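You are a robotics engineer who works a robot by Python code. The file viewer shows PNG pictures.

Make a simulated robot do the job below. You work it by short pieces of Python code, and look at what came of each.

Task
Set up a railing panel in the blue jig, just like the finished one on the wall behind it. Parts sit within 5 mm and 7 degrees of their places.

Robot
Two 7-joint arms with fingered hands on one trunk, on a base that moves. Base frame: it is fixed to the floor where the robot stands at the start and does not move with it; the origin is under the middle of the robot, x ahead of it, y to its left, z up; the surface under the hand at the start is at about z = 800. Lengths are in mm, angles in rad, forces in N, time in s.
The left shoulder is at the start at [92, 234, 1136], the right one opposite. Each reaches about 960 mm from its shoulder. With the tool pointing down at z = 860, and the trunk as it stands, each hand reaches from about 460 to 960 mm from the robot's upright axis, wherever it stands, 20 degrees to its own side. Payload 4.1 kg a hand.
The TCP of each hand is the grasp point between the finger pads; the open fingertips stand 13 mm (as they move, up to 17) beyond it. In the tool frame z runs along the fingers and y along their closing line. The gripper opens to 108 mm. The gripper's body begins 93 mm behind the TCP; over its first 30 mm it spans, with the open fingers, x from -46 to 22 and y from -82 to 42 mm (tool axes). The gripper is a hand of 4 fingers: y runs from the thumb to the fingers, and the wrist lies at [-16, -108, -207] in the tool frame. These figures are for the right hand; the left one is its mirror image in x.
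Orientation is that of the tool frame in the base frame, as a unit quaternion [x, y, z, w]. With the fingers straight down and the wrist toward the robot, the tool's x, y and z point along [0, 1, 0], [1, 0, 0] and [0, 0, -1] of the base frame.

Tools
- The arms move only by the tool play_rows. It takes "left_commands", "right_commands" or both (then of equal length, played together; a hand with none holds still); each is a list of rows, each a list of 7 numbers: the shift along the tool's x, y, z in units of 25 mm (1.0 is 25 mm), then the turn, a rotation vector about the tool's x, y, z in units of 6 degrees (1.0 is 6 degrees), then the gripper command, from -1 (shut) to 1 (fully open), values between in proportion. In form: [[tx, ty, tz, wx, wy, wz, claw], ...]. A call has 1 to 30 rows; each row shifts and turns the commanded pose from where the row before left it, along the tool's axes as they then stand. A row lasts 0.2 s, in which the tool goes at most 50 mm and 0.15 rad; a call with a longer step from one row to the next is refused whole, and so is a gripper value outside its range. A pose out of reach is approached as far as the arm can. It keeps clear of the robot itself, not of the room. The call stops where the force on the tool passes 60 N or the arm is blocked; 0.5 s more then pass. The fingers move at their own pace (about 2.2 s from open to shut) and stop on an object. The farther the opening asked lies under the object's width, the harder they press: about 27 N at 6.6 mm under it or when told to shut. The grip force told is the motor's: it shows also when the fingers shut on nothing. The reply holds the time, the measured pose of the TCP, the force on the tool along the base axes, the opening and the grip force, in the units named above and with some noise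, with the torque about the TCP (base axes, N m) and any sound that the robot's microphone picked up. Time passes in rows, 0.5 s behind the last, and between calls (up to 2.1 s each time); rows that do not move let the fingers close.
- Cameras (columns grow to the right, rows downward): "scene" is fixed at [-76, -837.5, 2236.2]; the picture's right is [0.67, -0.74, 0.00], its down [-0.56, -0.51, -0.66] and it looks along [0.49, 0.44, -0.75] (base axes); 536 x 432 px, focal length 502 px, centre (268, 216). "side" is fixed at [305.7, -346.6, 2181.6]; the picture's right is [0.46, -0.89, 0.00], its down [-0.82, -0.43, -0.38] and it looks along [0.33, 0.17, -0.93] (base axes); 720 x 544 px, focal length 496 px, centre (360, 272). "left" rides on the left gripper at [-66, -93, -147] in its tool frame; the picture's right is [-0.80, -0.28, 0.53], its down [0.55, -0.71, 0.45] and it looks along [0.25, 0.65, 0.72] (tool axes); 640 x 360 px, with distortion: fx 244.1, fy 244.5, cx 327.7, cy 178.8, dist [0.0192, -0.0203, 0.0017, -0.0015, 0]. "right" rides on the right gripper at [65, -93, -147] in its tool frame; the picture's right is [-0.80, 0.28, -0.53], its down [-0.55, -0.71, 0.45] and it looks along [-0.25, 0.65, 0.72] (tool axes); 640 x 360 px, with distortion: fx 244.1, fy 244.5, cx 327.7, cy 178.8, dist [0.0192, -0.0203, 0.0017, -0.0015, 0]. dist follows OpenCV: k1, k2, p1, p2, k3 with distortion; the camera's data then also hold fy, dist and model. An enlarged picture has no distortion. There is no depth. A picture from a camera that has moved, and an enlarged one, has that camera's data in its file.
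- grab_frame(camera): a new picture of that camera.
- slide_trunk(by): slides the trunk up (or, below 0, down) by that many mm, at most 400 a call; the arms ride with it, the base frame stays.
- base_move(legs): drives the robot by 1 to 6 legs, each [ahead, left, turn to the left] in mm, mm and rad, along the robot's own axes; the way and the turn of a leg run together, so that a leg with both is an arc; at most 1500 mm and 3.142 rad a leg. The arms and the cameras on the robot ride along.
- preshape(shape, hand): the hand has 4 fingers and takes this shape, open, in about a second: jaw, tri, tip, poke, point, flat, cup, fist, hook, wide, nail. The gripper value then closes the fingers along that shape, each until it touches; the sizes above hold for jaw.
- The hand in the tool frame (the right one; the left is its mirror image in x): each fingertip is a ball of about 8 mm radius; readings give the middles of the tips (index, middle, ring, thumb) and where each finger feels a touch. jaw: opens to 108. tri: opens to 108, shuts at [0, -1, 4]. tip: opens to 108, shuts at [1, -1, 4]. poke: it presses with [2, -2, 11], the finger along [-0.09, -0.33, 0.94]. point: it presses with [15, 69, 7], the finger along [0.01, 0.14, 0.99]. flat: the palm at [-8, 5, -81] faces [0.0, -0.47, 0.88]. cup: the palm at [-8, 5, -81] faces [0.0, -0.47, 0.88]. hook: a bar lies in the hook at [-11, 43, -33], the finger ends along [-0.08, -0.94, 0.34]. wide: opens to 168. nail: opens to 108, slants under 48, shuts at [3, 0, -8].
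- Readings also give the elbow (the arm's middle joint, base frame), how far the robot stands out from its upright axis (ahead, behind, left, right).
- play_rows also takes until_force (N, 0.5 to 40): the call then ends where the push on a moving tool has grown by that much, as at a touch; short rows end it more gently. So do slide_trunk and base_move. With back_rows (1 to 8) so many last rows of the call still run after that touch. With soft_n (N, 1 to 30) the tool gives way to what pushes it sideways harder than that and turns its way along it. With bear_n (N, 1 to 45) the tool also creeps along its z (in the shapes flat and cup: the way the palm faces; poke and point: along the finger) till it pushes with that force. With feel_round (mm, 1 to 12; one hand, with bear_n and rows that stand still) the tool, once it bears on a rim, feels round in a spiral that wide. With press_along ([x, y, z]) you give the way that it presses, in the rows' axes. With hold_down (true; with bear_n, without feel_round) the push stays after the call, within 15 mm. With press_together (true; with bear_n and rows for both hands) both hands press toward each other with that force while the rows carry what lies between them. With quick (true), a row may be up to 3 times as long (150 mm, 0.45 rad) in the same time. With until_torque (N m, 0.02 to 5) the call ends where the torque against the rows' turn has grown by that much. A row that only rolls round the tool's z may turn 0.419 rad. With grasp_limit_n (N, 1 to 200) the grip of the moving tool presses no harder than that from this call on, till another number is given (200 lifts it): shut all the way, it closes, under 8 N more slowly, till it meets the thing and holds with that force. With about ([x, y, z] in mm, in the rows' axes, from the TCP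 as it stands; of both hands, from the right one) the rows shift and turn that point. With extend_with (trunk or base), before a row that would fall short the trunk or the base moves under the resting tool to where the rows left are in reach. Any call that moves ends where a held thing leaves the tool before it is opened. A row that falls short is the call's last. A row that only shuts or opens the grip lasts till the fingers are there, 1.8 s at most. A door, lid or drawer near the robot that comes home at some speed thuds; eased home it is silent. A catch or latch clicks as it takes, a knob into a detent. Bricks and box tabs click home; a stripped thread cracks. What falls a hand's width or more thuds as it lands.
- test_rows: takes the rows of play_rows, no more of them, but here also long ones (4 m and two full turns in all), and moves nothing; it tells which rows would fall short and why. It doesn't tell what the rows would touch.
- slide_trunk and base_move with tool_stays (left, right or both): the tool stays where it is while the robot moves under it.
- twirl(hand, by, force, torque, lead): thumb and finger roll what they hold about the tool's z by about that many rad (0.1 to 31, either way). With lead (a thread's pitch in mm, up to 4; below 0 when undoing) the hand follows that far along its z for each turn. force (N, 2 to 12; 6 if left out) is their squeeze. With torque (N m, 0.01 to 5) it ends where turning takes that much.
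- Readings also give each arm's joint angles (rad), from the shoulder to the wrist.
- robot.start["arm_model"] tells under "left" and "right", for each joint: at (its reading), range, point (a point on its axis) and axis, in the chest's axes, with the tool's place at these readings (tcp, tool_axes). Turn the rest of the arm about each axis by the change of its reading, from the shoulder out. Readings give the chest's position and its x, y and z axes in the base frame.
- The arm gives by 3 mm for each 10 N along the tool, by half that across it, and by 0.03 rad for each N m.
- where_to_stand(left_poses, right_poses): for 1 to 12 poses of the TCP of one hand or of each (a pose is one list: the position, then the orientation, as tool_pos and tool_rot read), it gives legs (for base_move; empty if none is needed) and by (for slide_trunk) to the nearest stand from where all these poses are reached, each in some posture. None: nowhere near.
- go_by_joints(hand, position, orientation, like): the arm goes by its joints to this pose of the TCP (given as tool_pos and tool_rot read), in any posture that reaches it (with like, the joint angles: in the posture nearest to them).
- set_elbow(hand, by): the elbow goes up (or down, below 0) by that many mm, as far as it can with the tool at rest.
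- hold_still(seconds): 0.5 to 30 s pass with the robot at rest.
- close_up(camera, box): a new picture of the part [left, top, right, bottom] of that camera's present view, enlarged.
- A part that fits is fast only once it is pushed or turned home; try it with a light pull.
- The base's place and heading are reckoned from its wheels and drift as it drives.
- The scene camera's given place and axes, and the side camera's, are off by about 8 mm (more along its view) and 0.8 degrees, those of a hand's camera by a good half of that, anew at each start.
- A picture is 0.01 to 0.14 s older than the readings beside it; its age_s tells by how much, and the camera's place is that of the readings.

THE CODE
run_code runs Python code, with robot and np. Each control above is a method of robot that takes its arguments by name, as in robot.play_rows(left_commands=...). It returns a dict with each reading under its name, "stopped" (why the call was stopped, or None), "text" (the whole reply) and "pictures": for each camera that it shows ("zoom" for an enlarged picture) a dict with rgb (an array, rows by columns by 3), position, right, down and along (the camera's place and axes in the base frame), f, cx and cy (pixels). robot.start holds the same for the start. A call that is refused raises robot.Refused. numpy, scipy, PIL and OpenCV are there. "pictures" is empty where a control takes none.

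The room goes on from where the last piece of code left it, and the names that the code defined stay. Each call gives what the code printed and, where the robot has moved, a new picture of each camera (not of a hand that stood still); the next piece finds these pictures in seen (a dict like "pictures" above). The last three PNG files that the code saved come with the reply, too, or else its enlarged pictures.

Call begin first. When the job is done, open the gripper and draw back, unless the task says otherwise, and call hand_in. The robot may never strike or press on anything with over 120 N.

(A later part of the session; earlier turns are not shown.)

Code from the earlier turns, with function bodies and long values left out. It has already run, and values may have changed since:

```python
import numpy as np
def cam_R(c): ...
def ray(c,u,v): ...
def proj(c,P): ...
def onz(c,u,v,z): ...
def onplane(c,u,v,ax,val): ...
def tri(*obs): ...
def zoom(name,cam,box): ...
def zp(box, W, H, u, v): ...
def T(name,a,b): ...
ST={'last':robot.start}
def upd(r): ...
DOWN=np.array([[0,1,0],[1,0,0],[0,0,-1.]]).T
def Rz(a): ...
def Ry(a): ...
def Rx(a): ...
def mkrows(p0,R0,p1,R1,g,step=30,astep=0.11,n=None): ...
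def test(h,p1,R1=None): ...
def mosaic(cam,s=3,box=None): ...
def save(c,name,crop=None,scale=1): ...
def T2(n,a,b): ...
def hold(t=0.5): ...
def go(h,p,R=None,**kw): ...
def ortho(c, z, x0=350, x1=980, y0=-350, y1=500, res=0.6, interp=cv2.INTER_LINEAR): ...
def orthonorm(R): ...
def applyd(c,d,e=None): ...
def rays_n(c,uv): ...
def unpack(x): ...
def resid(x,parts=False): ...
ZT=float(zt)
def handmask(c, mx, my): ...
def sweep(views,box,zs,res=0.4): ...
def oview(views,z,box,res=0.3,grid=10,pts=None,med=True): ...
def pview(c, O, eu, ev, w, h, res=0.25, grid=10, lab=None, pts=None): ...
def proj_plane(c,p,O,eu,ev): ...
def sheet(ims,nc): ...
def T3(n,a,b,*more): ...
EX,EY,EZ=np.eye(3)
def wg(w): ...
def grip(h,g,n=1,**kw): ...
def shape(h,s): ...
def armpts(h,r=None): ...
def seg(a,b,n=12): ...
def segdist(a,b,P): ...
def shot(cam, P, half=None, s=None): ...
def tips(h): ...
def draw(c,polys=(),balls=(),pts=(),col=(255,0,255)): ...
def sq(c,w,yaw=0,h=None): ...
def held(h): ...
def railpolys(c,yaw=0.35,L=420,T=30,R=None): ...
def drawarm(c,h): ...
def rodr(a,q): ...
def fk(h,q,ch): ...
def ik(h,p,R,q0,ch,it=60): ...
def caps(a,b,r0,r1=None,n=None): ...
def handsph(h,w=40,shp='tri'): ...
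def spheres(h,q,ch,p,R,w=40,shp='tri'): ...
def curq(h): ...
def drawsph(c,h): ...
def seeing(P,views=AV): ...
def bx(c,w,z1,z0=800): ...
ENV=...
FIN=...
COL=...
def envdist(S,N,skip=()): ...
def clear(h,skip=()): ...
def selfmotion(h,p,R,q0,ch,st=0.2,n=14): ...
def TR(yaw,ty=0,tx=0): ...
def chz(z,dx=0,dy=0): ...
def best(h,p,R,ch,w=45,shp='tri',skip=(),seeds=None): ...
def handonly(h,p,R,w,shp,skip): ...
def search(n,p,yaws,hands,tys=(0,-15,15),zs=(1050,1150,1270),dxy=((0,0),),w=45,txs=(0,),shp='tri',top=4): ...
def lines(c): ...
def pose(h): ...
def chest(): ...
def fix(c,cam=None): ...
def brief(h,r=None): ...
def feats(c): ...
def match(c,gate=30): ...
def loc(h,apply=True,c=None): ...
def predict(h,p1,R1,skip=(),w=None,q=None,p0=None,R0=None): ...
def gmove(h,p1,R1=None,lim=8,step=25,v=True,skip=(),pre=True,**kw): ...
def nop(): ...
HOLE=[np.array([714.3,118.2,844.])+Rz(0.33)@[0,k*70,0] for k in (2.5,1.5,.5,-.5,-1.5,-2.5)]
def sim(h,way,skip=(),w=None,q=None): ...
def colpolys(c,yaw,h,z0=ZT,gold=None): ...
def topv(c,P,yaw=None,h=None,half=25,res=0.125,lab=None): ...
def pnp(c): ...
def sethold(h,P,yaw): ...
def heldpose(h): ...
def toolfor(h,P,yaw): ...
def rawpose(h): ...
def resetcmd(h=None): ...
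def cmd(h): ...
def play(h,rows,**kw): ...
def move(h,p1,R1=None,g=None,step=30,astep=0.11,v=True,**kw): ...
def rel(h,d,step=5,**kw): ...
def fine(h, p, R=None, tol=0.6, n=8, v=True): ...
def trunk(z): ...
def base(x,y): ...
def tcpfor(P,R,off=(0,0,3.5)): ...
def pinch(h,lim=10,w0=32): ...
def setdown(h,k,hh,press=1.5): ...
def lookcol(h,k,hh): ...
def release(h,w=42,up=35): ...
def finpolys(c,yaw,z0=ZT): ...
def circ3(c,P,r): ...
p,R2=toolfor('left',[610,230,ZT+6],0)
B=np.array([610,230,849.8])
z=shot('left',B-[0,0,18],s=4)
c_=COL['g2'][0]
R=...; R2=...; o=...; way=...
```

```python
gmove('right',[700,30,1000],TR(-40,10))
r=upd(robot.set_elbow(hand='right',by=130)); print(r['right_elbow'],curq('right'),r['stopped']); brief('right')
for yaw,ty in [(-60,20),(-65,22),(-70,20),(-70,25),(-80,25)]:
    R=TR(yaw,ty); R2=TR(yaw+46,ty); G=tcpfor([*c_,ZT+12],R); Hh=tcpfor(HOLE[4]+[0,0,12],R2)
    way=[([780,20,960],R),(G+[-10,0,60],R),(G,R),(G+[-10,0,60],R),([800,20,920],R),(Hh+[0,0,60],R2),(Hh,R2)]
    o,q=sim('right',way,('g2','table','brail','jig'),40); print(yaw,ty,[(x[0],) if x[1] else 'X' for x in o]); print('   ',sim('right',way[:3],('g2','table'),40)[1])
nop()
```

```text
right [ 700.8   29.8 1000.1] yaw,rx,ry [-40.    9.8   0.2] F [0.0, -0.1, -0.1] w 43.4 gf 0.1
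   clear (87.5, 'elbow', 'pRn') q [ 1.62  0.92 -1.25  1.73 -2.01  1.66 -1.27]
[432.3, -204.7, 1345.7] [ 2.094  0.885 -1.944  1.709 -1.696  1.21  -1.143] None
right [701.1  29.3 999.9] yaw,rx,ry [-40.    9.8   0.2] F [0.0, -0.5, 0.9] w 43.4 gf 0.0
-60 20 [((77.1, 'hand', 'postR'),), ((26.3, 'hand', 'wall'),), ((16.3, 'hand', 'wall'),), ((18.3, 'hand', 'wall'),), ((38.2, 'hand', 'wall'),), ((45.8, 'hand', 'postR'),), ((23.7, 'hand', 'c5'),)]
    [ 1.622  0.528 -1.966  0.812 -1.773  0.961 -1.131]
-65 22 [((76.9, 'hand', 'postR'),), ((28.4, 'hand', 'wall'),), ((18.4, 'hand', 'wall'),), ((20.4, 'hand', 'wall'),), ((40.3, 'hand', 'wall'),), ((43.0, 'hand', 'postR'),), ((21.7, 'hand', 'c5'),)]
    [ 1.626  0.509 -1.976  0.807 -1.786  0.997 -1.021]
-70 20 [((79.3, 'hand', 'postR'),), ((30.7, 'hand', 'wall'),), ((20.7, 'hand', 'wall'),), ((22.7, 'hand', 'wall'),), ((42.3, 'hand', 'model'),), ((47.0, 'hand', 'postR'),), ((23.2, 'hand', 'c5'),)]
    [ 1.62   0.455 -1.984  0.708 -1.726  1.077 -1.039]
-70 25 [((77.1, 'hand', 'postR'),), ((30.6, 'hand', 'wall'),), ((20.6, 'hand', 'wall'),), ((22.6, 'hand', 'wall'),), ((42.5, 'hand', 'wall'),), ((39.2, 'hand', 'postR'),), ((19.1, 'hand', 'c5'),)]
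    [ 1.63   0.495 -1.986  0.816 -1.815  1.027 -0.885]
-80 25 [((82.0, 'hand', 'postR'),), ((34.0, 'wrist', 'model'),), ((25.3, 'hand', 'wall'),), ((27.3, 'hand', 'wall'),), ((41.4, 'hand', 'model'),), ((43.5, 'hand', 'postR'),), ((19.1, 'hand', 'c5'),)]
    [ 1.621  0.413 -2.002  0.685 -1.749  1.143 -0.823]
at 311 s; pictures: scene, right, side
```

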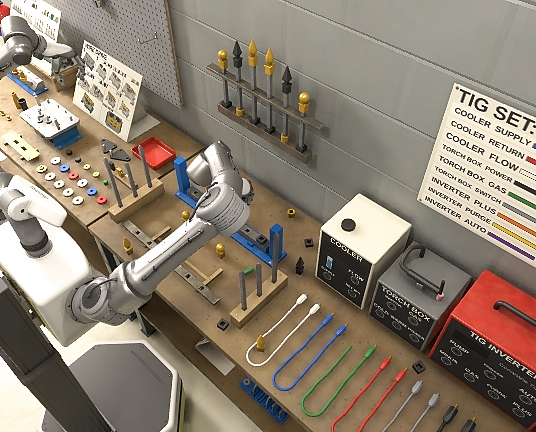

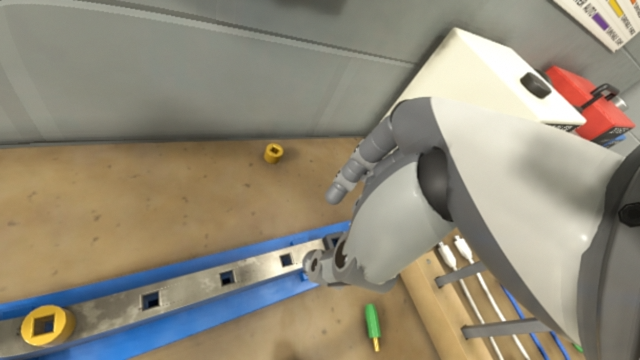

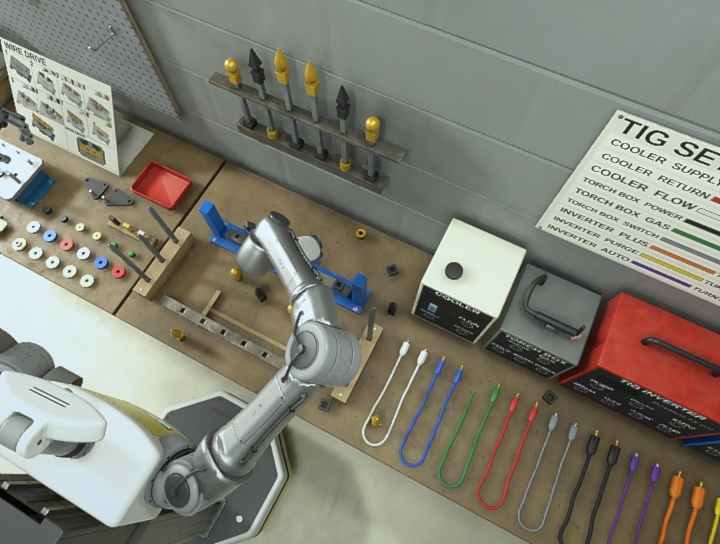

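```python
R=TR(-68,19); G=tcpfor([*c_,ZT+12],R)
gmove('right',[780,20,960],R,step=15,v=False); gmove('right',G+[-10,0,60],R,step=15,v=False); gmove('right',G+[0,0,30],R,step=8,skip=('g2',)); hold(.5)
P=np.array([*c_,821.5]); z=shot('right',P,s=4)
save(sheet([draw(z,colpolys(c_,44,21),tips('right')),topv(z,P,44,21,22.5)],2),'o1'); brief('right'); print(ST['last']['right_fingertips'])
```

```text
right [906.9 -29.3 847.2] yaw,rx,ry [-67.8  19.   -0.2] F [0.8, -0.8, -1.0] w 43.4 gf 0.1
   clear (17.7, 'hand', 'wall') q [ 1.67  0.51 -1.95  0.78 -1.74  1.11 -1.08]
right [906.7 -29.6 847. ] yaw,rx,ry [-67.7  19.1  -0.2] F [-0.4, 0.5, 0.2] w 43.4 gf 0.1
[[0.6, 27.7, 4.4], [-9.9, -3.8, -50.8], [-26.4, -7.8, -60.0], [-1.8, -29.7, 2.7]]
at 320 s; pictures: scene, right, side, o1.png
```

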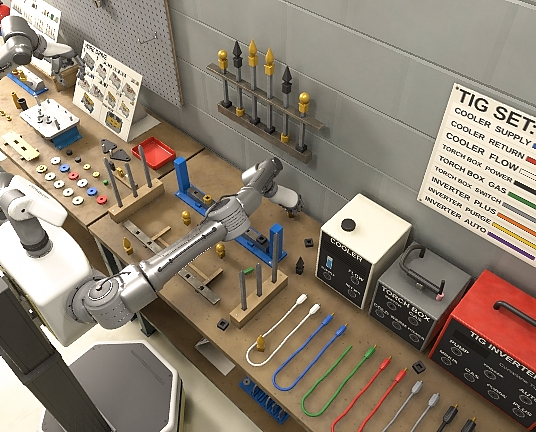

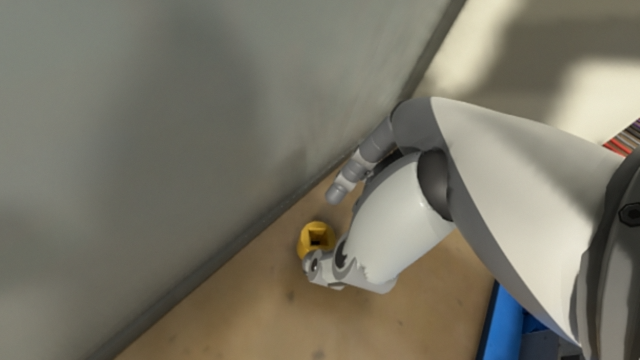

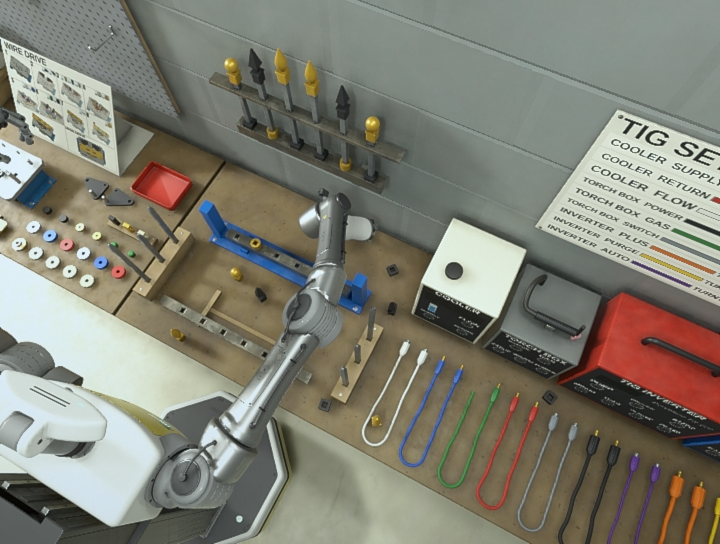

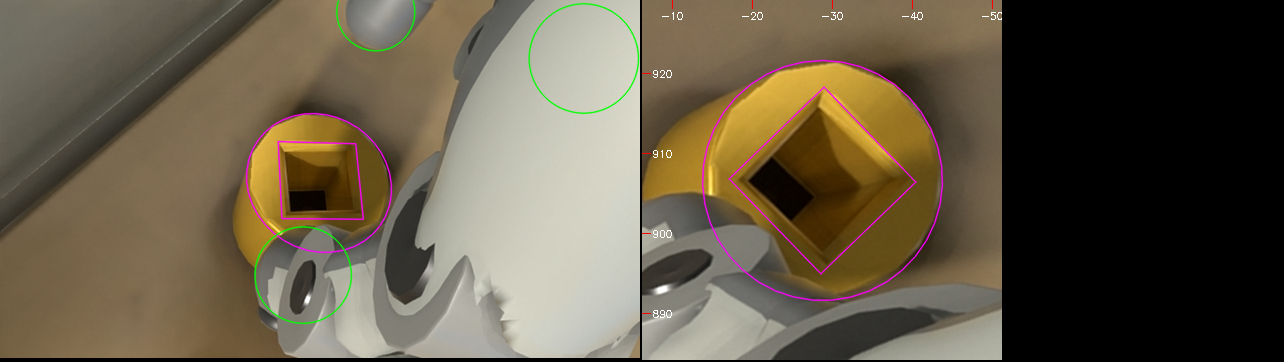

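```python
move('right',G+[0,0,8],R,step=5,v=False,until_force=3); r=move('right',G,R,step=2,until_force=3); fine('right',G,R,tol=.7)
pinch('right'); P=np.array([*c_,821.5]); sethold('right',P,-46)
rel('right',[-4,0,25]); hold(.5); Ph,Rh=heldpose('right'); z=shot('right',Ph,s=5)
save(sheet([draw(z,colpolys(Ph,44,21,Ph[2]-21),tips('right')),topv(z,Ph,44,21,22.5)],2),'o1'); print(Ph)
```

```text
right [904.8 -31.3 815. ] yaw,rx,ry [-68.   19.3   0.5] F [0.1, -0.5, 0.5] w 43.4 gf 0.1
right [905.5 -29.7 816.7] yaw,rx,ry [-67.9  19.3   0.5] F [0.4, 0.6, -0.1] w 43.4 gf 0.1
right [905.4 -29.6 817. ] yaw,rx,ry [-67.9  19.3   0.5] F [-0.6, -1.6, 1.1] w 26.7 gf 9.4
  touch [[0.7, 14.0, 4.2], None, None, [-0.2, -15.4, 3.4]] F [0.01, -0.1, 0.96]
right [901.5 -28.3 842.5] yaw,rx,ry [-67.9  19.3   0.5] F [-0.2, -0.4, -0.8] w 25.5 gf 9.8
[902.599 -27.805 846.8  ]
at 328 s; pictures: scene, right, side, o1.png
```

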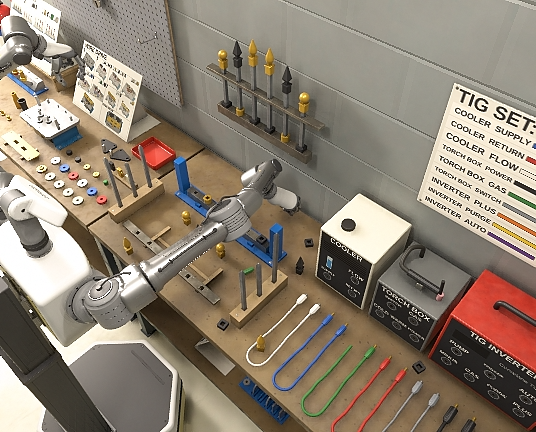

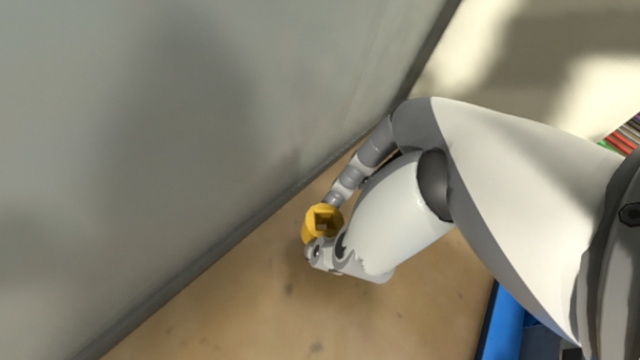

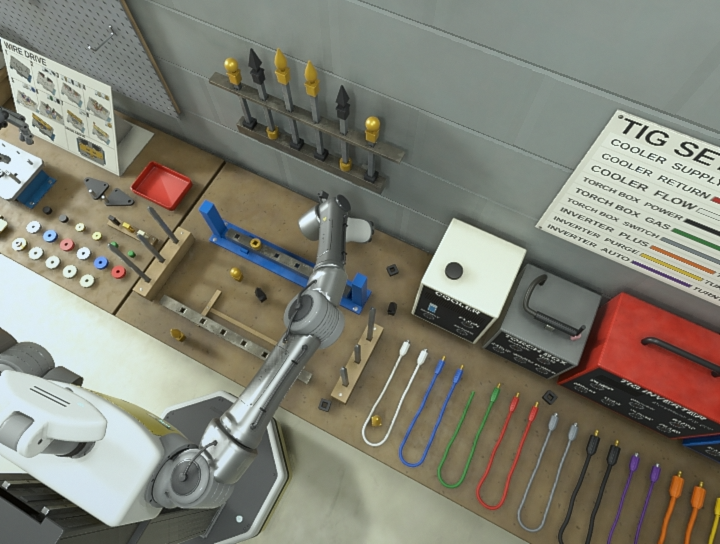

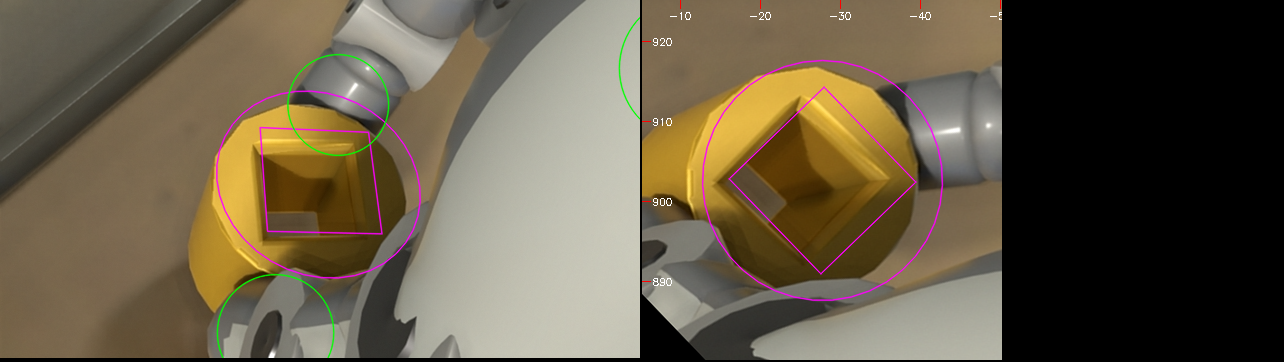

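```python
del ENV['g2']
sethold('right',Ph+[-0.3,2.0,-0.5],-44.5)
gmove('right',G+[-12,0,60],R,step=12,v=False); gmove('right',[800,20,925],R,step=15,v=False)
p,R2=toolfor('right',HOLE[4]+[0,0,85],0.33); gmove('right',p,R2,step=15)
setdown('right',4,21);
```

```text
right [716.6  11.1 925.1] yaw,rx,ry [-22.9  19.3   0.2] F [-0.2, -0.2, 0.3] w 25.5 gf 10.5
   clear (49.4, 'hand', 'postR') q [ 1.95  1.   -2.    1.8  -1.97  0.8  -1.18]
right [716.9  10.8 864.1] yaw,rx,ry [-23.1  19.4   0.7] F [-0.4, 0.3, 1.0] w 25.8 gf 10.5 STOP stopped in row 6 (right hand): the force on the tool changed by as much as was asked; the commanded pose now l
F [-0.71, -0.23, 1.05] held [715.607  13.456 868.012] hole [714.905  13.202 844.   ]
at 345 s; pictures: scene, right, side, o1.png
```

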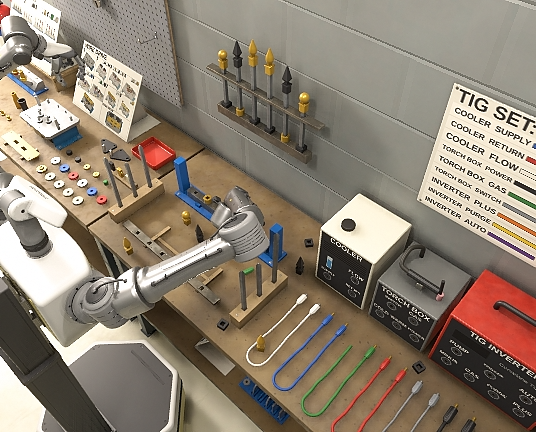

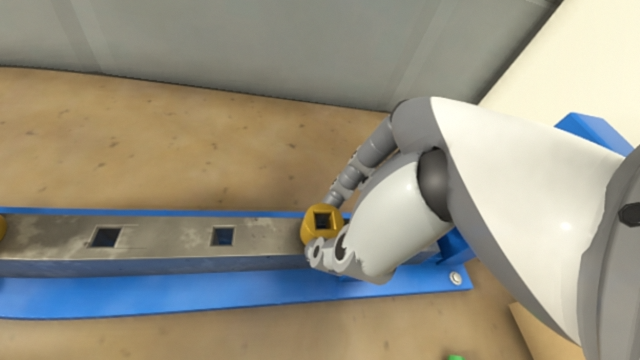

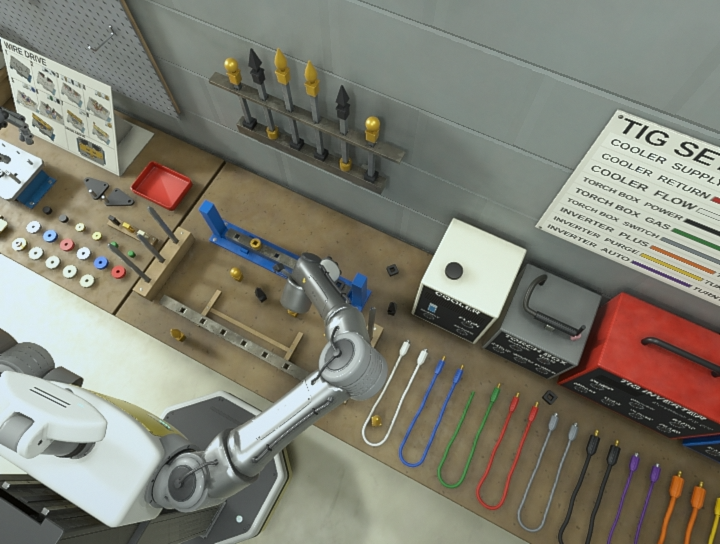

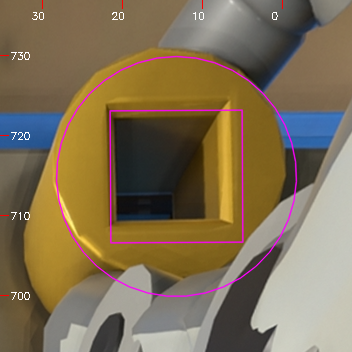

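```python
rel('right',[-1.0,-0.8,-1.2],v=False); release('right')
def lookrail(h,ks,hs):
    c=fix(mosaic(h,4,[60,150,380,300] if h=='right' else [280,150,600,300]))
    save(sheet([topv(c,HOLE[k]+[0,0,hh],0.33,hh or None,22,0.125,k) for k,hh in zip(ks,hs)],len(ks)),'o1')
lookrail('right',[2,3,4],[0,0,21])
```

```text
at 350 s; pictures: scene, right, side, o1.png
```

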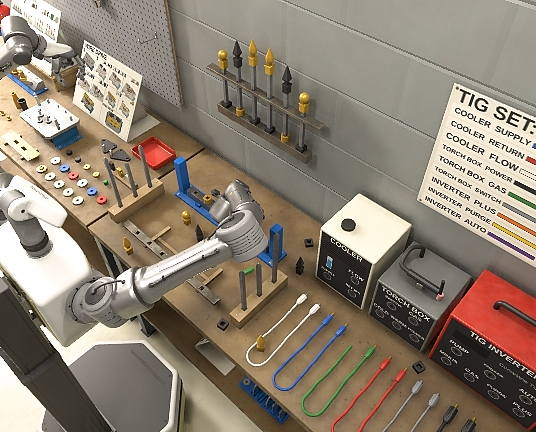

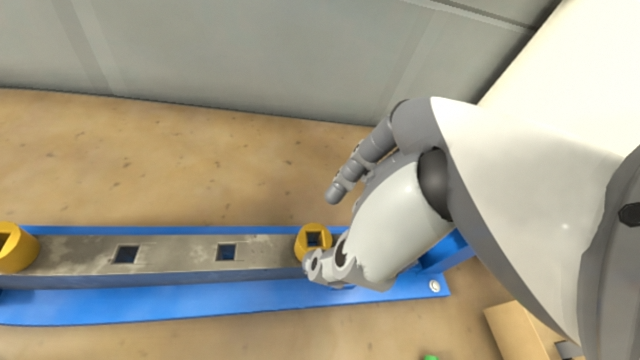

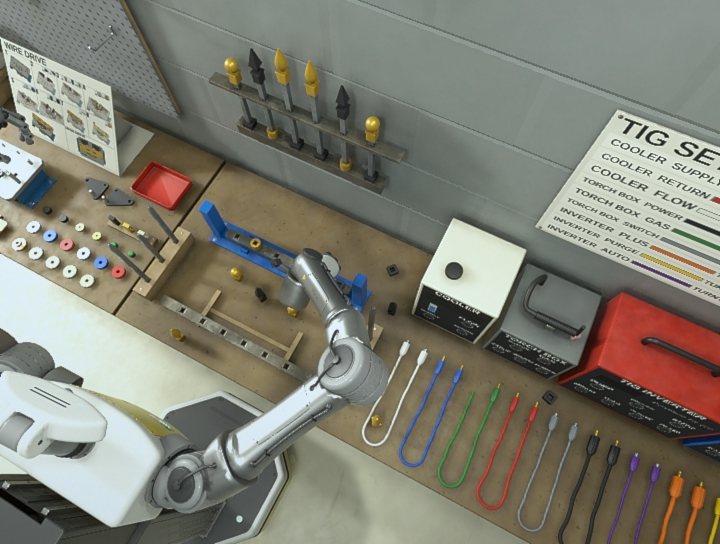

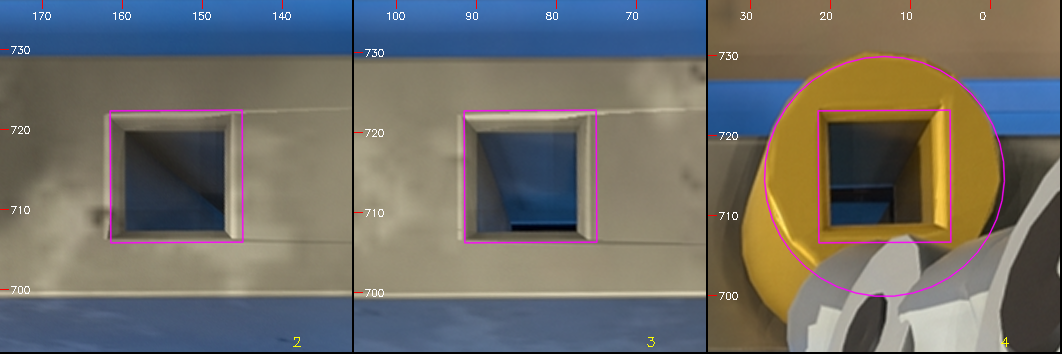

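```python
ENV['c4']=bx(HOLE[4],30,865)
c_=COL['b2'][0]
for ty in (-15,-20,-25):
    R=TR(-41,ty); R2=TR(0.33,ty); G=tcpfor([*c_,ZT+9.3],R); Hh=tcpfor(HOLE[3]+[0,0,9.3],R2)
    way=[([740,20,980],TR(-41,0)),([815,-50,965],R),(G+[-3,10,110],R),(G,R),(G+[-3,10,110],R),([815,-50,950],R),(Hh+[0,0,80],R2),(Hh,R2)]
    o,q=sim('right',way,('b2','table','brail','jig'),42); print(ty,[(x[0],) if x[1] else 'X' for x in o]); print('   ',sim('right',way[:4],('b2','table'),40)[1])
nop()
```

```text
-15 [((31.3, 'hand', 'c4'),), ((46.3, 'hand', 'model'),), ((33.3, 'wrist', 'model'),), ((18.6, 'fore', 'pRf'),), ((27.7, 'fore', 'pRf'),), ((35.5, 'wrist', 'model'),), ((61.8, 'wrist', 'model'),), ((47.6, 'hand', 'c4'),)]
    [ 1.636  0.632 -2.111  0.777 -1.596  1.097 -1.924]
-20 [((31.3, 'hand', 'c4'),), ((44.1, 'wrist', 'model'),), ((23.3, 'wrist', 'model'),), ((18.7, 'wrist', 'model'),), ((18.7, 'wrist', 'model'),), ((25.5, 'wrist', 'model'),), ((52.5, 'wrist', 'model'),), ((48.7, 'hand', 'c4'),)]
    [ 1.622  0.57  -2.126  0.681 -1.58   1.164 -2.004]
-25 [((31.3, 'hand', 'c4'),), ((35.1, 'wrist', 'model'),), ((13.9, 'wrist', 'model'),), ((9.8, 'wrist', 'model'),), ((9.8, 'wrist', 'model'),), ((16.1, 'wrist', 'model'),), ((43.7, 'wrist', 'model'),), ((48.6, 'hand', 'c4'),)]
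    [ 1.601  0.502 -2.141  0.568 -1.569  1.229 -2.092]
at 350 s; pictures: none, as the robot has not moved
```

```python
R=TR(-41,-16); G=tcpfor([*c_,ZT+9.3],R)
for w_ in [([740,20,960],TR(-41,0)),([815,-40,935],R),(G+[-3,15,90],R)]: gmove('right',*w_,step=15,v=False)
gmove('right',G+[0,0,30],R,step=8,skip=('b2',)); hold(.5)
P=np.array([*c_,813.5]); z=shot('right',P,s=4)
save(sheet([draw(z,colpolys(c_,-41,13),tips('right')),topv(z,P,-41,13,22.5)],2),'o1'); brief('right')
```

```text
right [ 846.6 -167.   843.9] yaw,rx,ry [-41.2 -16.1   0.1] F [1.1, -0.4, -0.4] w 42.4 gf 0.2
   clear (24.8, 'wrist', 'model') q [ 1.68  0.67 -2.08  0.82 -1.62  1.16 -1.94]
right [ 846.6 -166.7  844.3] yaw,rx,ry [-41.2 -16.1   0.1] F [0.4, 0.6, 0.1] w 42.4 gf 0.0
at 363 s; pictures: scene, right, side, o1.png
```

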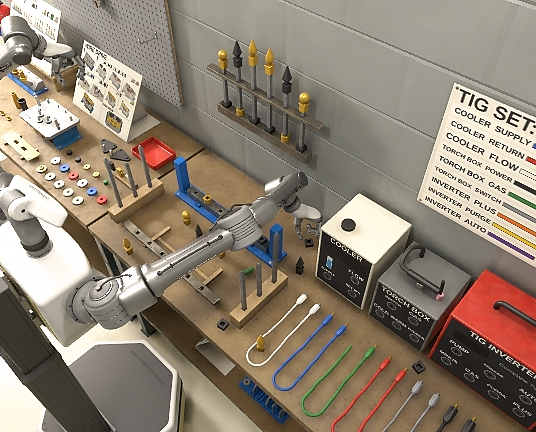

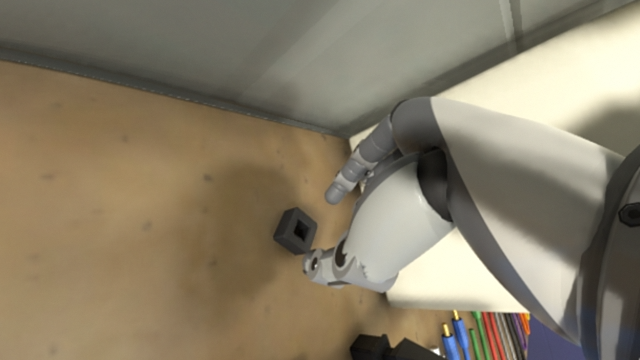

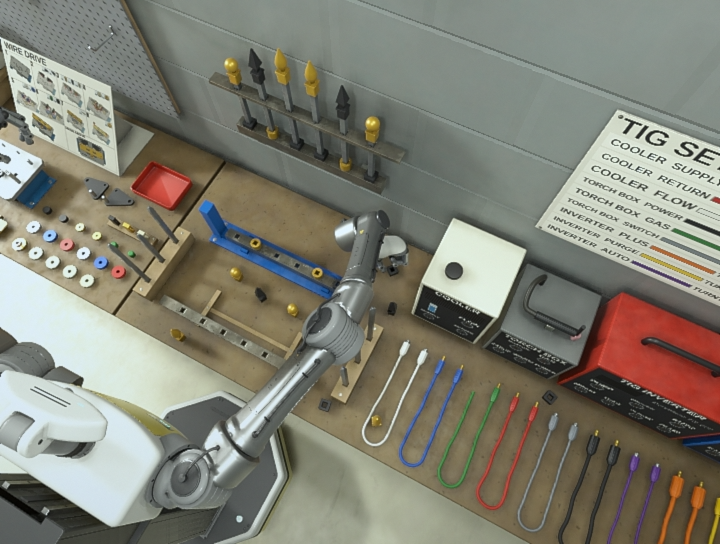

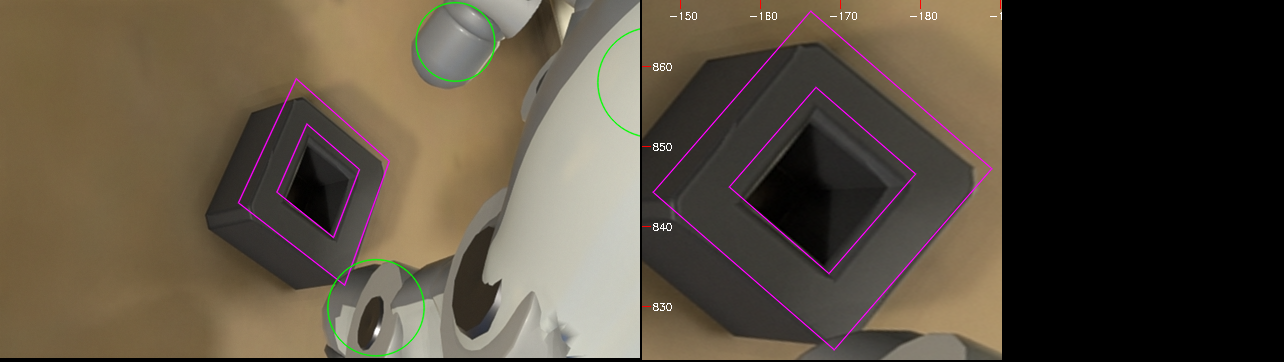

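```python
c_=[844.6,-167.7]; G=tcpfor([*c_,ZT+9.5],R)
move('right',G+[0,0,8],R,step=5,v=False,until_force=3); r=move('right',G,R,step=2,until_force=3); print(clear('right',('b2','table')))
pinch('right'); P=np.array([*c_,813.5]); sethold('right',P,-41)
rel('right',[0,3,25]); r=hold(.5); print(r['right_touch']); assert r['right_width']>20
del ENV['b2']
for w_ in [(G+[-3,15,90],R),([815,-40,935],R)]: gmove('right',*w_,step=15,v=False)
p,R2=toolfor('right',HOLE[3]+[0,0,85],0.33); gmove('right',p,R2,step=15)
setdown('right',3,13);
```

```text
right [ 844.8 -165.9  813.8] yaw,rx,ry [-40.8 -15.9   0.1] F [0.2, 0.4, 0.1] w 42.4 gf 0.1
(19.6, 'fore', 'pRf')
right [ 844.7 -165.9  813.6] yaw,rx,ry [-40.7 -16.    0.1] F [0.0, -0.3, -0.1] w 24.1 gf 9.8
  touch [[0.0, 13.9, 3.5], None, None, [-0.9, -15.2, 3.0]] F [0.38, -0.14, -0.33]
right [ 844.2 -164.2  839.1] yaw,rx,ry [-40.6 -16.    0.1] F [0.7, 0.0, -1.1] w 24.1 gf 9.9
[[-0.4, 13.0, 4.4], None, None, [-0.8, -14.5, 2.3]]
right [713.1  84.8 928.3] yaw,rx,ry [  0.8 -15.8  -0.1] F [-0.3, -0.2, -0.9] w 24.0 gf 10.2
   clear (57.5, 'hand', 'c4') q [ 2.04  0.65 -2.    1.58 -1.76  1.06 -1.82]
right [714.7  84.5 858.8] yaw,rx,ry [  0.6 -16.   -0. ] F [0.0, -0.4, -0.1] w 24.7 gf 10.3 STOP stopped in row 7 (right hand): the force on the tool changed by as much as was asked; the commanded pose now l
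F [-0.24, -0.11, -0.39] held [713.7    84.032 858.302] hole [714.502  83.201 844.   ]
at 394 s; pictures: scene, right, side, o1.png
```

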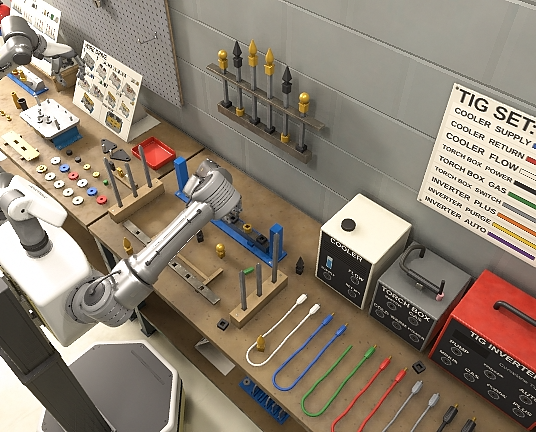

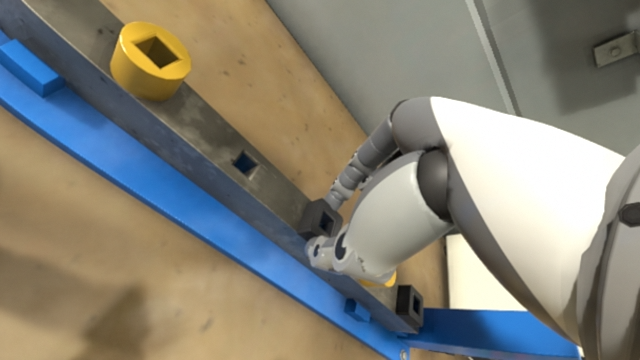

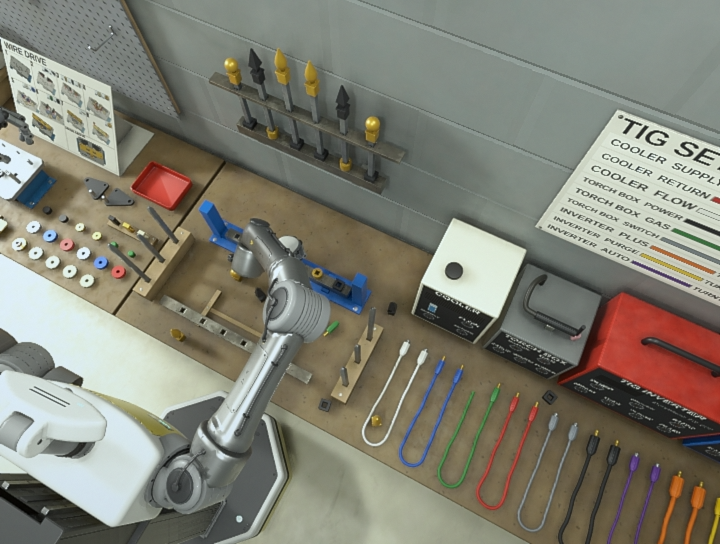

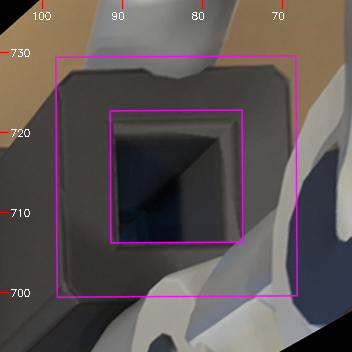

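```python
rel('right',[0.6,0,-1],v=False); release('right'); lookrail('right',[1,2,3],[21,0,13]); ENV['c3']=bx(HOLE[3],30,857)
gmove('right',[650,20,1050],TR(0),v=False); gmove('right',[560,-150,1220],TR(0),v=False); gmove('right',[540,-330,1280],TR(0))
search('b3',[405.5,-179.8,813],[-81,99],['left'],tys=(10,18,25),zs=(1110,1200),dxy=[(50,150),(50,0),(0,0),(50,-150)],w=40,shp='tip',top=4)
for dy in (150,0,-150):
  for ty in (10,18):
    print(dy,ty,best('left',[*HOLE[0][:2],857],TR(0,ty),chz(1110,50,dy),42,'tip',('brail',)), best('left',[405.5,-179.8,813],TR(-81,ty),chz(1110,50,dy),42,'tip',('b3','table'))[0])
P=np.array([707,-710,813.5]); a=shot('scene',P); b=shot('side',P)
save(sheet([topv(a,P,None,None,30,0.15),topv(b,P,None,None,30,0.15),pview(b,[690,-710,805],-EY,EX,150,120,0.3)],3),'o2')
```

```text
right [ 539.4 -330.7 1281.3] yaw,rx,ry [0.1 0.  0.3] F [0.0, 0.3, -0.2] w 42.3 gf 0.0
   clear (160.1, 'hand', 'pRf') q [ 2.25  1.81 -1.59  1.46 -1.33  1.58 -3.01]
b3
    (10.1, 'hand', 'rackR') left -81 25 0 1110 50 150 [ 1.69 -0.12 -1.74  1.85  0.57 -1.14  1.15]
    (4.9, 'hand', 'rackR') left -81 18 0 1110 50 150 [ 1.69 -0.07 -1.72  1.85  0.63 -1.02  1.15]
150 10 ((19.2, 'hand', 'postL'), array([ 1.79 ,  0.847, -2.082,  2.015,  0.847, -1.037,  1.811])) (-0.3, 'hand', 'rackR')
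150 18 ((29.1, 'hand', 'postL'), array([ 1.828,  0.764, -2.112,  1.992,  0.907, -1.136,  1.771])) (4.9, 'hand', 'rackR')
0 10 ((19.2, 'hand', 'postL'), array([ 1.827,  1.128, -2.293,  2.033,  0.704, -0.8  ,  1.706])) (-0.3, 'hand', 'rackR')
0 18 ((29.1, 'hand', 'postL'), array([ 1.774,  1.09 , -2.2  ,  2.043,  0.735, -0.991,  1.617])) (4.9, 'hand', 'rackR')
-150 10 ((19.2, 'hand', 'postL'), array([ 1.387,  1.447, -1.783,  1.924,  0.811, -0.78 ,  1.164])) (-0.3, 'hand', 'rackR')
-150 18 ((29.1, 'hand', 'postL'), array([ 1.406,  1.407, -1.811,  1.947,  0.719, -0.916,  1.19 ])) (4.9, 'hand', 'rackR')
at 410 s; pictures: scene, right, side, o1.png, o2.png
```

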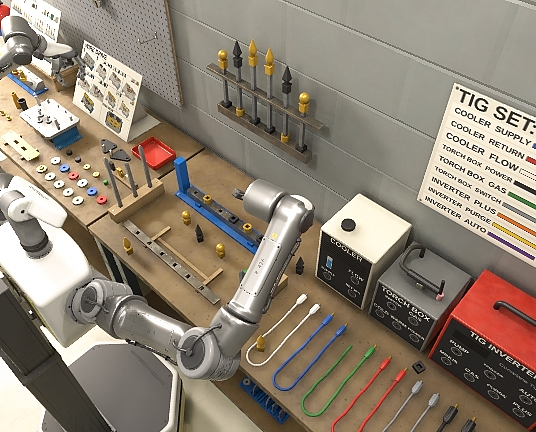

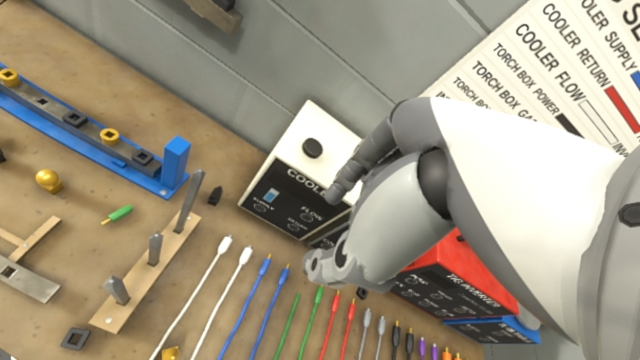

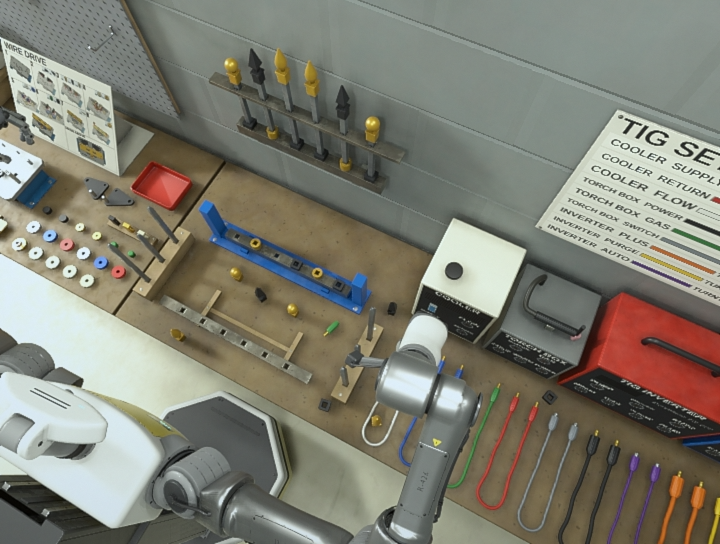

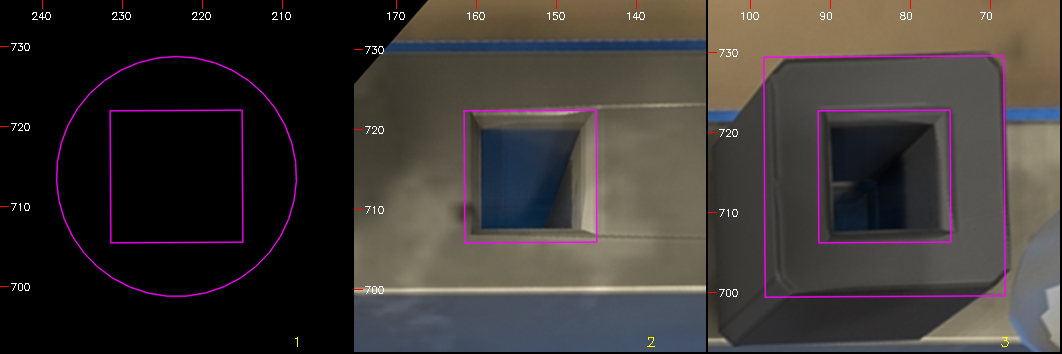

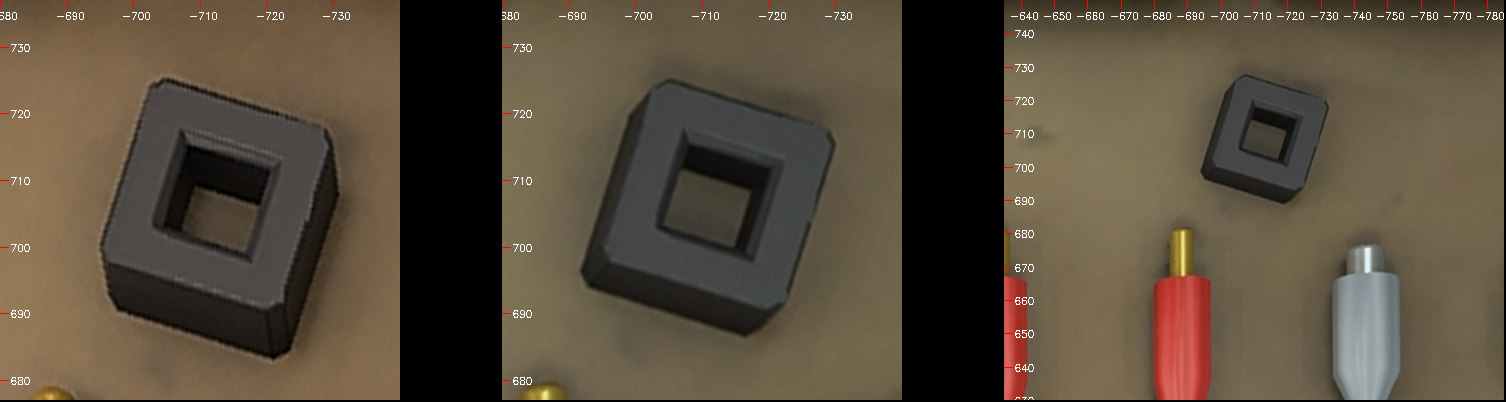

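```python
COL['b4']=([707.8,-712.3],-18,13); ENV['b4']=bx(COL['b4'][0],34,814)
ENV['plugs']=(380,682,-1300,-280,800,818)
shape('left','tip'); grip('left',wg(40))
gmove('left',[560,300,1230],TR(-20),v=False); gmove('left',[540,120,1080],TR(-50,10))
r=upd(robot.set_elbow(hand='left',by=100)); print(r['left_elbow'],curq('left'))
c_=COL['b3'][0]
for ty in (25,30):
    R=TR(-81,ty); R2=TR(0.33,ty); G=tcpfor([*c_,ZT+9.3],R); Hh=tcpfor(HOLE[0]+[0,0,9.3],R2)
    way=[([430,-100,960],R),(G+[-8,10,80],R),(G,R),(G+[-8,10,80],R),([450,-80,970],R),([640,200,980],TR(-20,ty)),(Hh+[0,-10,80],R2),(Hh,R2)]
    o,q=sim('left',way,('b3','table','brail','jig'),40); print(ty,[(x[0],) if x[1] else 'X' for x in o]); print('   ',sim('left',way[:3],('b3','table'),40)[1],q)
nop()
```

```text
left [ 539.3  119.2 1079.9] yaw,rx,ry [-50.1   9.7  -0.1] F [0.5, -0.2, 0.0] w 40.1 gf 0.1
   clear (175.9, 'upper', 'pLn') q [ 2.03  0.92 -1.5   2.35  1.32 -1.02  1.12]
[351.4, 481.8, 1447.2] [ 2.464  0.864 -2.021  2.342  1.297 -0.581  1.251]
25 [((63.2, 'hand', 'pRn'),), ((41.4, 'hand', 'rackR'),), ((11.3, 'hand', 'rackR'),), ((16.2, 'hand', 'rackR'),), ((41.7, 'hand', 'pRn'),), ((76.6, 'hand', 'spear1'),), ((50.2, 'hand', 'postL'),), ((35.3, 'hand', 'c1'),)]
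    [ 2.099 -0.163 -1.931  1.836  0.593 -0.835  1.556] [ 2.001  0.588 -2.317  1.948  1.026 -1.051  1.833]
30 [((64.4, 'hand', 'pRn'),), ((41.4, 'hand', 'rackR'),), ((14.9, 'hand', 'rackR'),), ((16.2, 'hand', 'rackR'),), ((45.2, 'hand', 'rackR'),), ((76.7, 'hand', 'spear1'),), ((54.9, 'hand', 'postL'),), ((31.4, 'hand', 'c1'),)]
    [ 2.15  -0.205 -1.946  1.84   0.588 -0.898  1.581] [ 2.023  0.521 -2.344  1.924  1.079 -1.088  1.806]
at 422 s; pictures: scene, left, side
```

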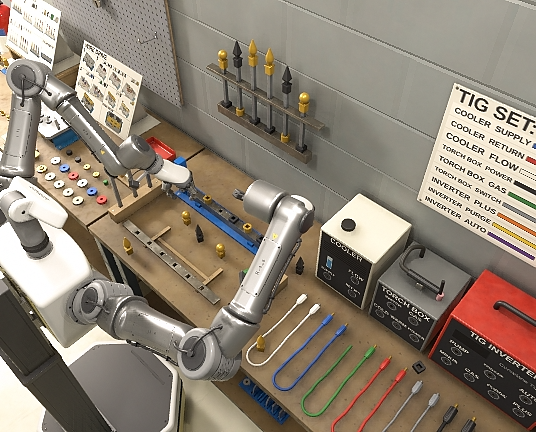

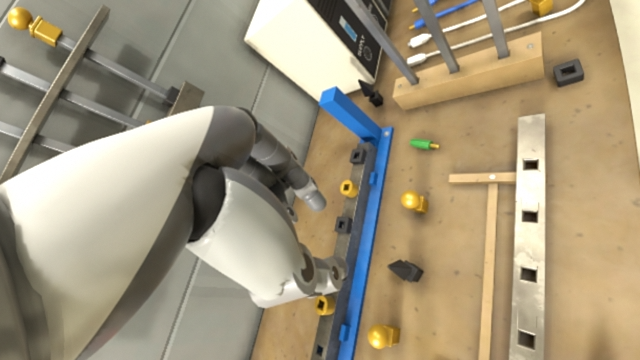

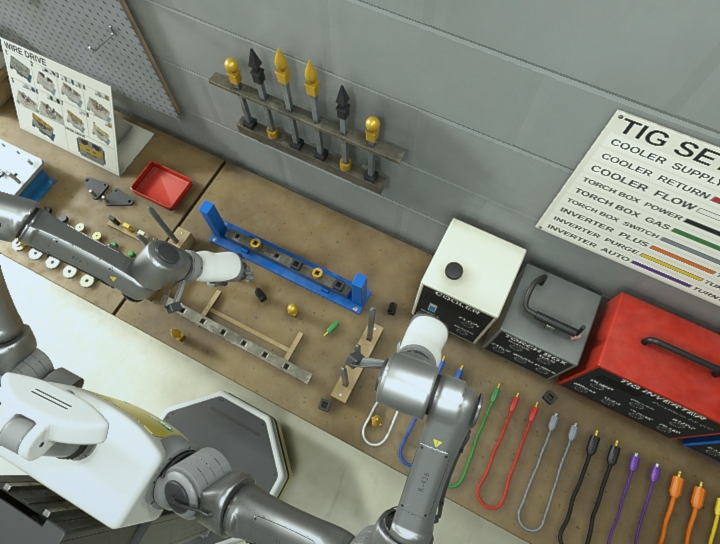

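```python
R=TR(-81,27); G=tcpfor([*c_,ZT+9.3],R)
for w_ in [([440,-90,965],R),(G+[-8,10,80],R)]: gmove('left',*w_,step=15,v=False)
gmove('left',G+[-3,0,30],R,step=8,skip=('b3',)); hold(.5)
P=np.array([*c_,813.5]); z=shot('left',P,s=4)
save(sheet([draw(z,colpolys(c_,9,13),tips('left')),topv(z,P,9,13,22.5)],2),'o1'); brief('left')
```

```text
left [ 399.9 -181.2  842.7] yaw,rx,ry [-80.9  27.   -0.3] F [0.0, 0.5, 0.1] w 40.1 gf 0.1
   clear (18.9, 'hand', 'rackR') q [ 1.94 -0.12 -1.76  1.88  0.64 -1.06  1.3 ]
left [ 400.2 -181.3  842.9] yaw,rx,ry [-80.9  27.   -0.3] F [0.5, 0.4, -0.4] w 40.1 gf 0.0
at 433 s; pictures: scene, left, side, o1.png
```

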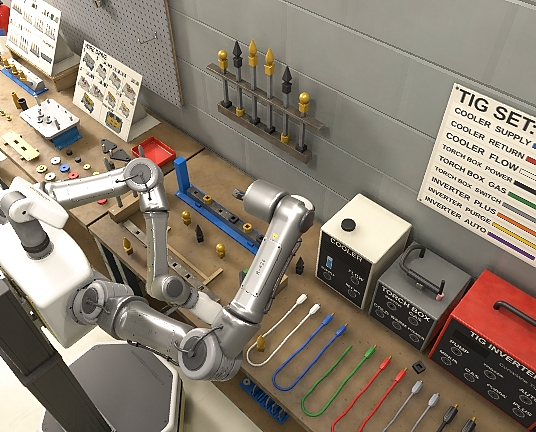

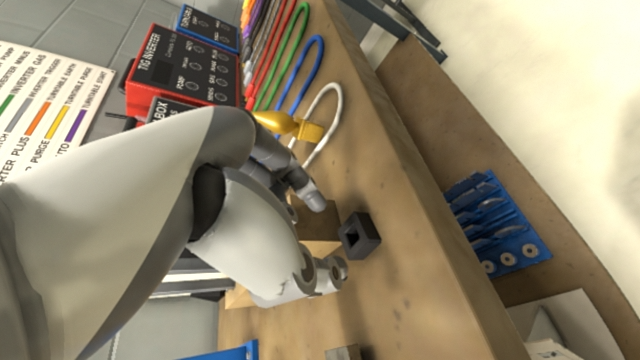

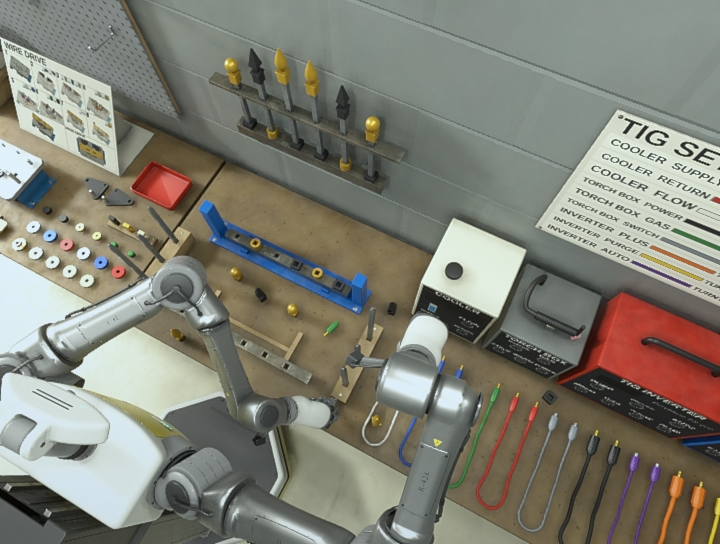

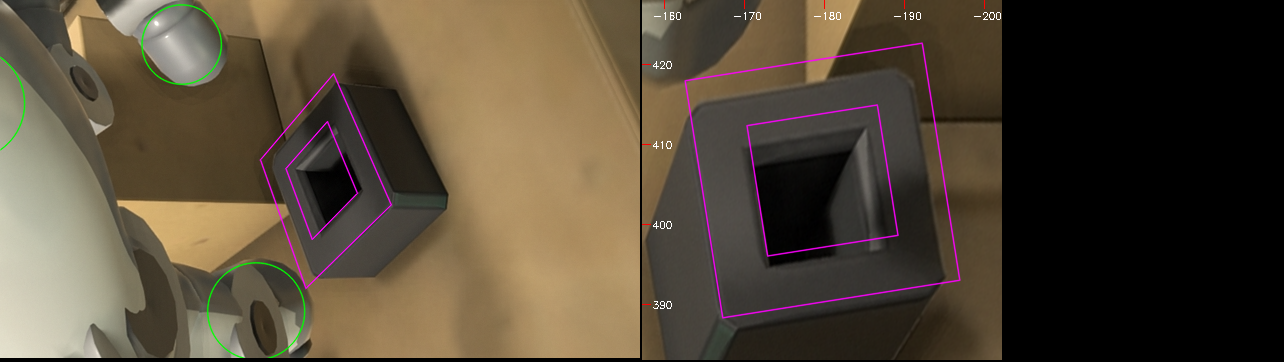

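```python
c_=[404.6,-179.4]; G=tcpfor([*c_,ZT+9.2],R)
move('left',G+[0,0,8],R,step=5,v=False,until_force=3); r=move('left',G,R,step=2,until_force=3); print(clear('left',('b3','table')))
pinch('left'); P=np.array([*c_,813.5]); sethold('left',P,-81)
rel('left',[-4,0,25]); r=hold(.5); print(r['left_touch']); assert r['left_width']>20
del ENV['b3']
for w_ in [(G+[-8,10,80],R),([450,-80,970],R),([640,200,980],TR(-20,27))]: gmove('left',*w_,step=20,v=False)
p,R2=toolfor('left',HOLE[0]+[0,-10,85],0.33); gmove('left',p,R2,step=15)
setdown('left',0,13);
```

```text
left [ 401.8 -180.5  812.7] yaw,rx,ry [-80.9  27.   -0.4] F [0.4, -0.1, 2.5] w 40.8 gf 0.0
(14.6, 'hand', 'rackR')
left [ 401.8 -181.   812.6] yaw,rx,ry [-81.   27.   -0.4] F [0.0, -1.3, 2.8] w 27.3 gf 10.3
  touch [[-0.9, 16.6, 6.4], None, None, [0.6, -13.5, 2.7]] F [0.22, -0.33, 3.07]
left [ 398.7 -179.8  836.8] yaw,rx,ry [-81.   27.1  -0.1] F [0.1, 0.2, -0.2] w 27.1 gf 10.3
[[-0.5, 15.7, 4.1], None, None, [0.8, -14.3, 3.0]]
left [712.7 277.6 928.3] yaw,rx,ry [ 0.2 27.1 -0.7] F [0.0, 0.2, -0.4] w 26.9 gf 10.0
   clear (54.1, 'hand', 'postL') q [ 1.83  0.74 -1.87  1.98  1.04 -1.45  1.55]
left [714.6 289.2 859.1] yaw,rx,ry [ 0.4 27.1 -0.3] F [-0.8, -0.3, 0.1] w 26.0 gf 9.9 STOP stopped in row 4 (left hand): the force on the tool changed by as much as was asked; the commanded pose now li
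F [0.08, 0.0, -0.19] held [713.514 292.349 860.004] hole [713.292 293.197 844.   ]
at 463 s; pictures: scene, left, side, o1.png
```

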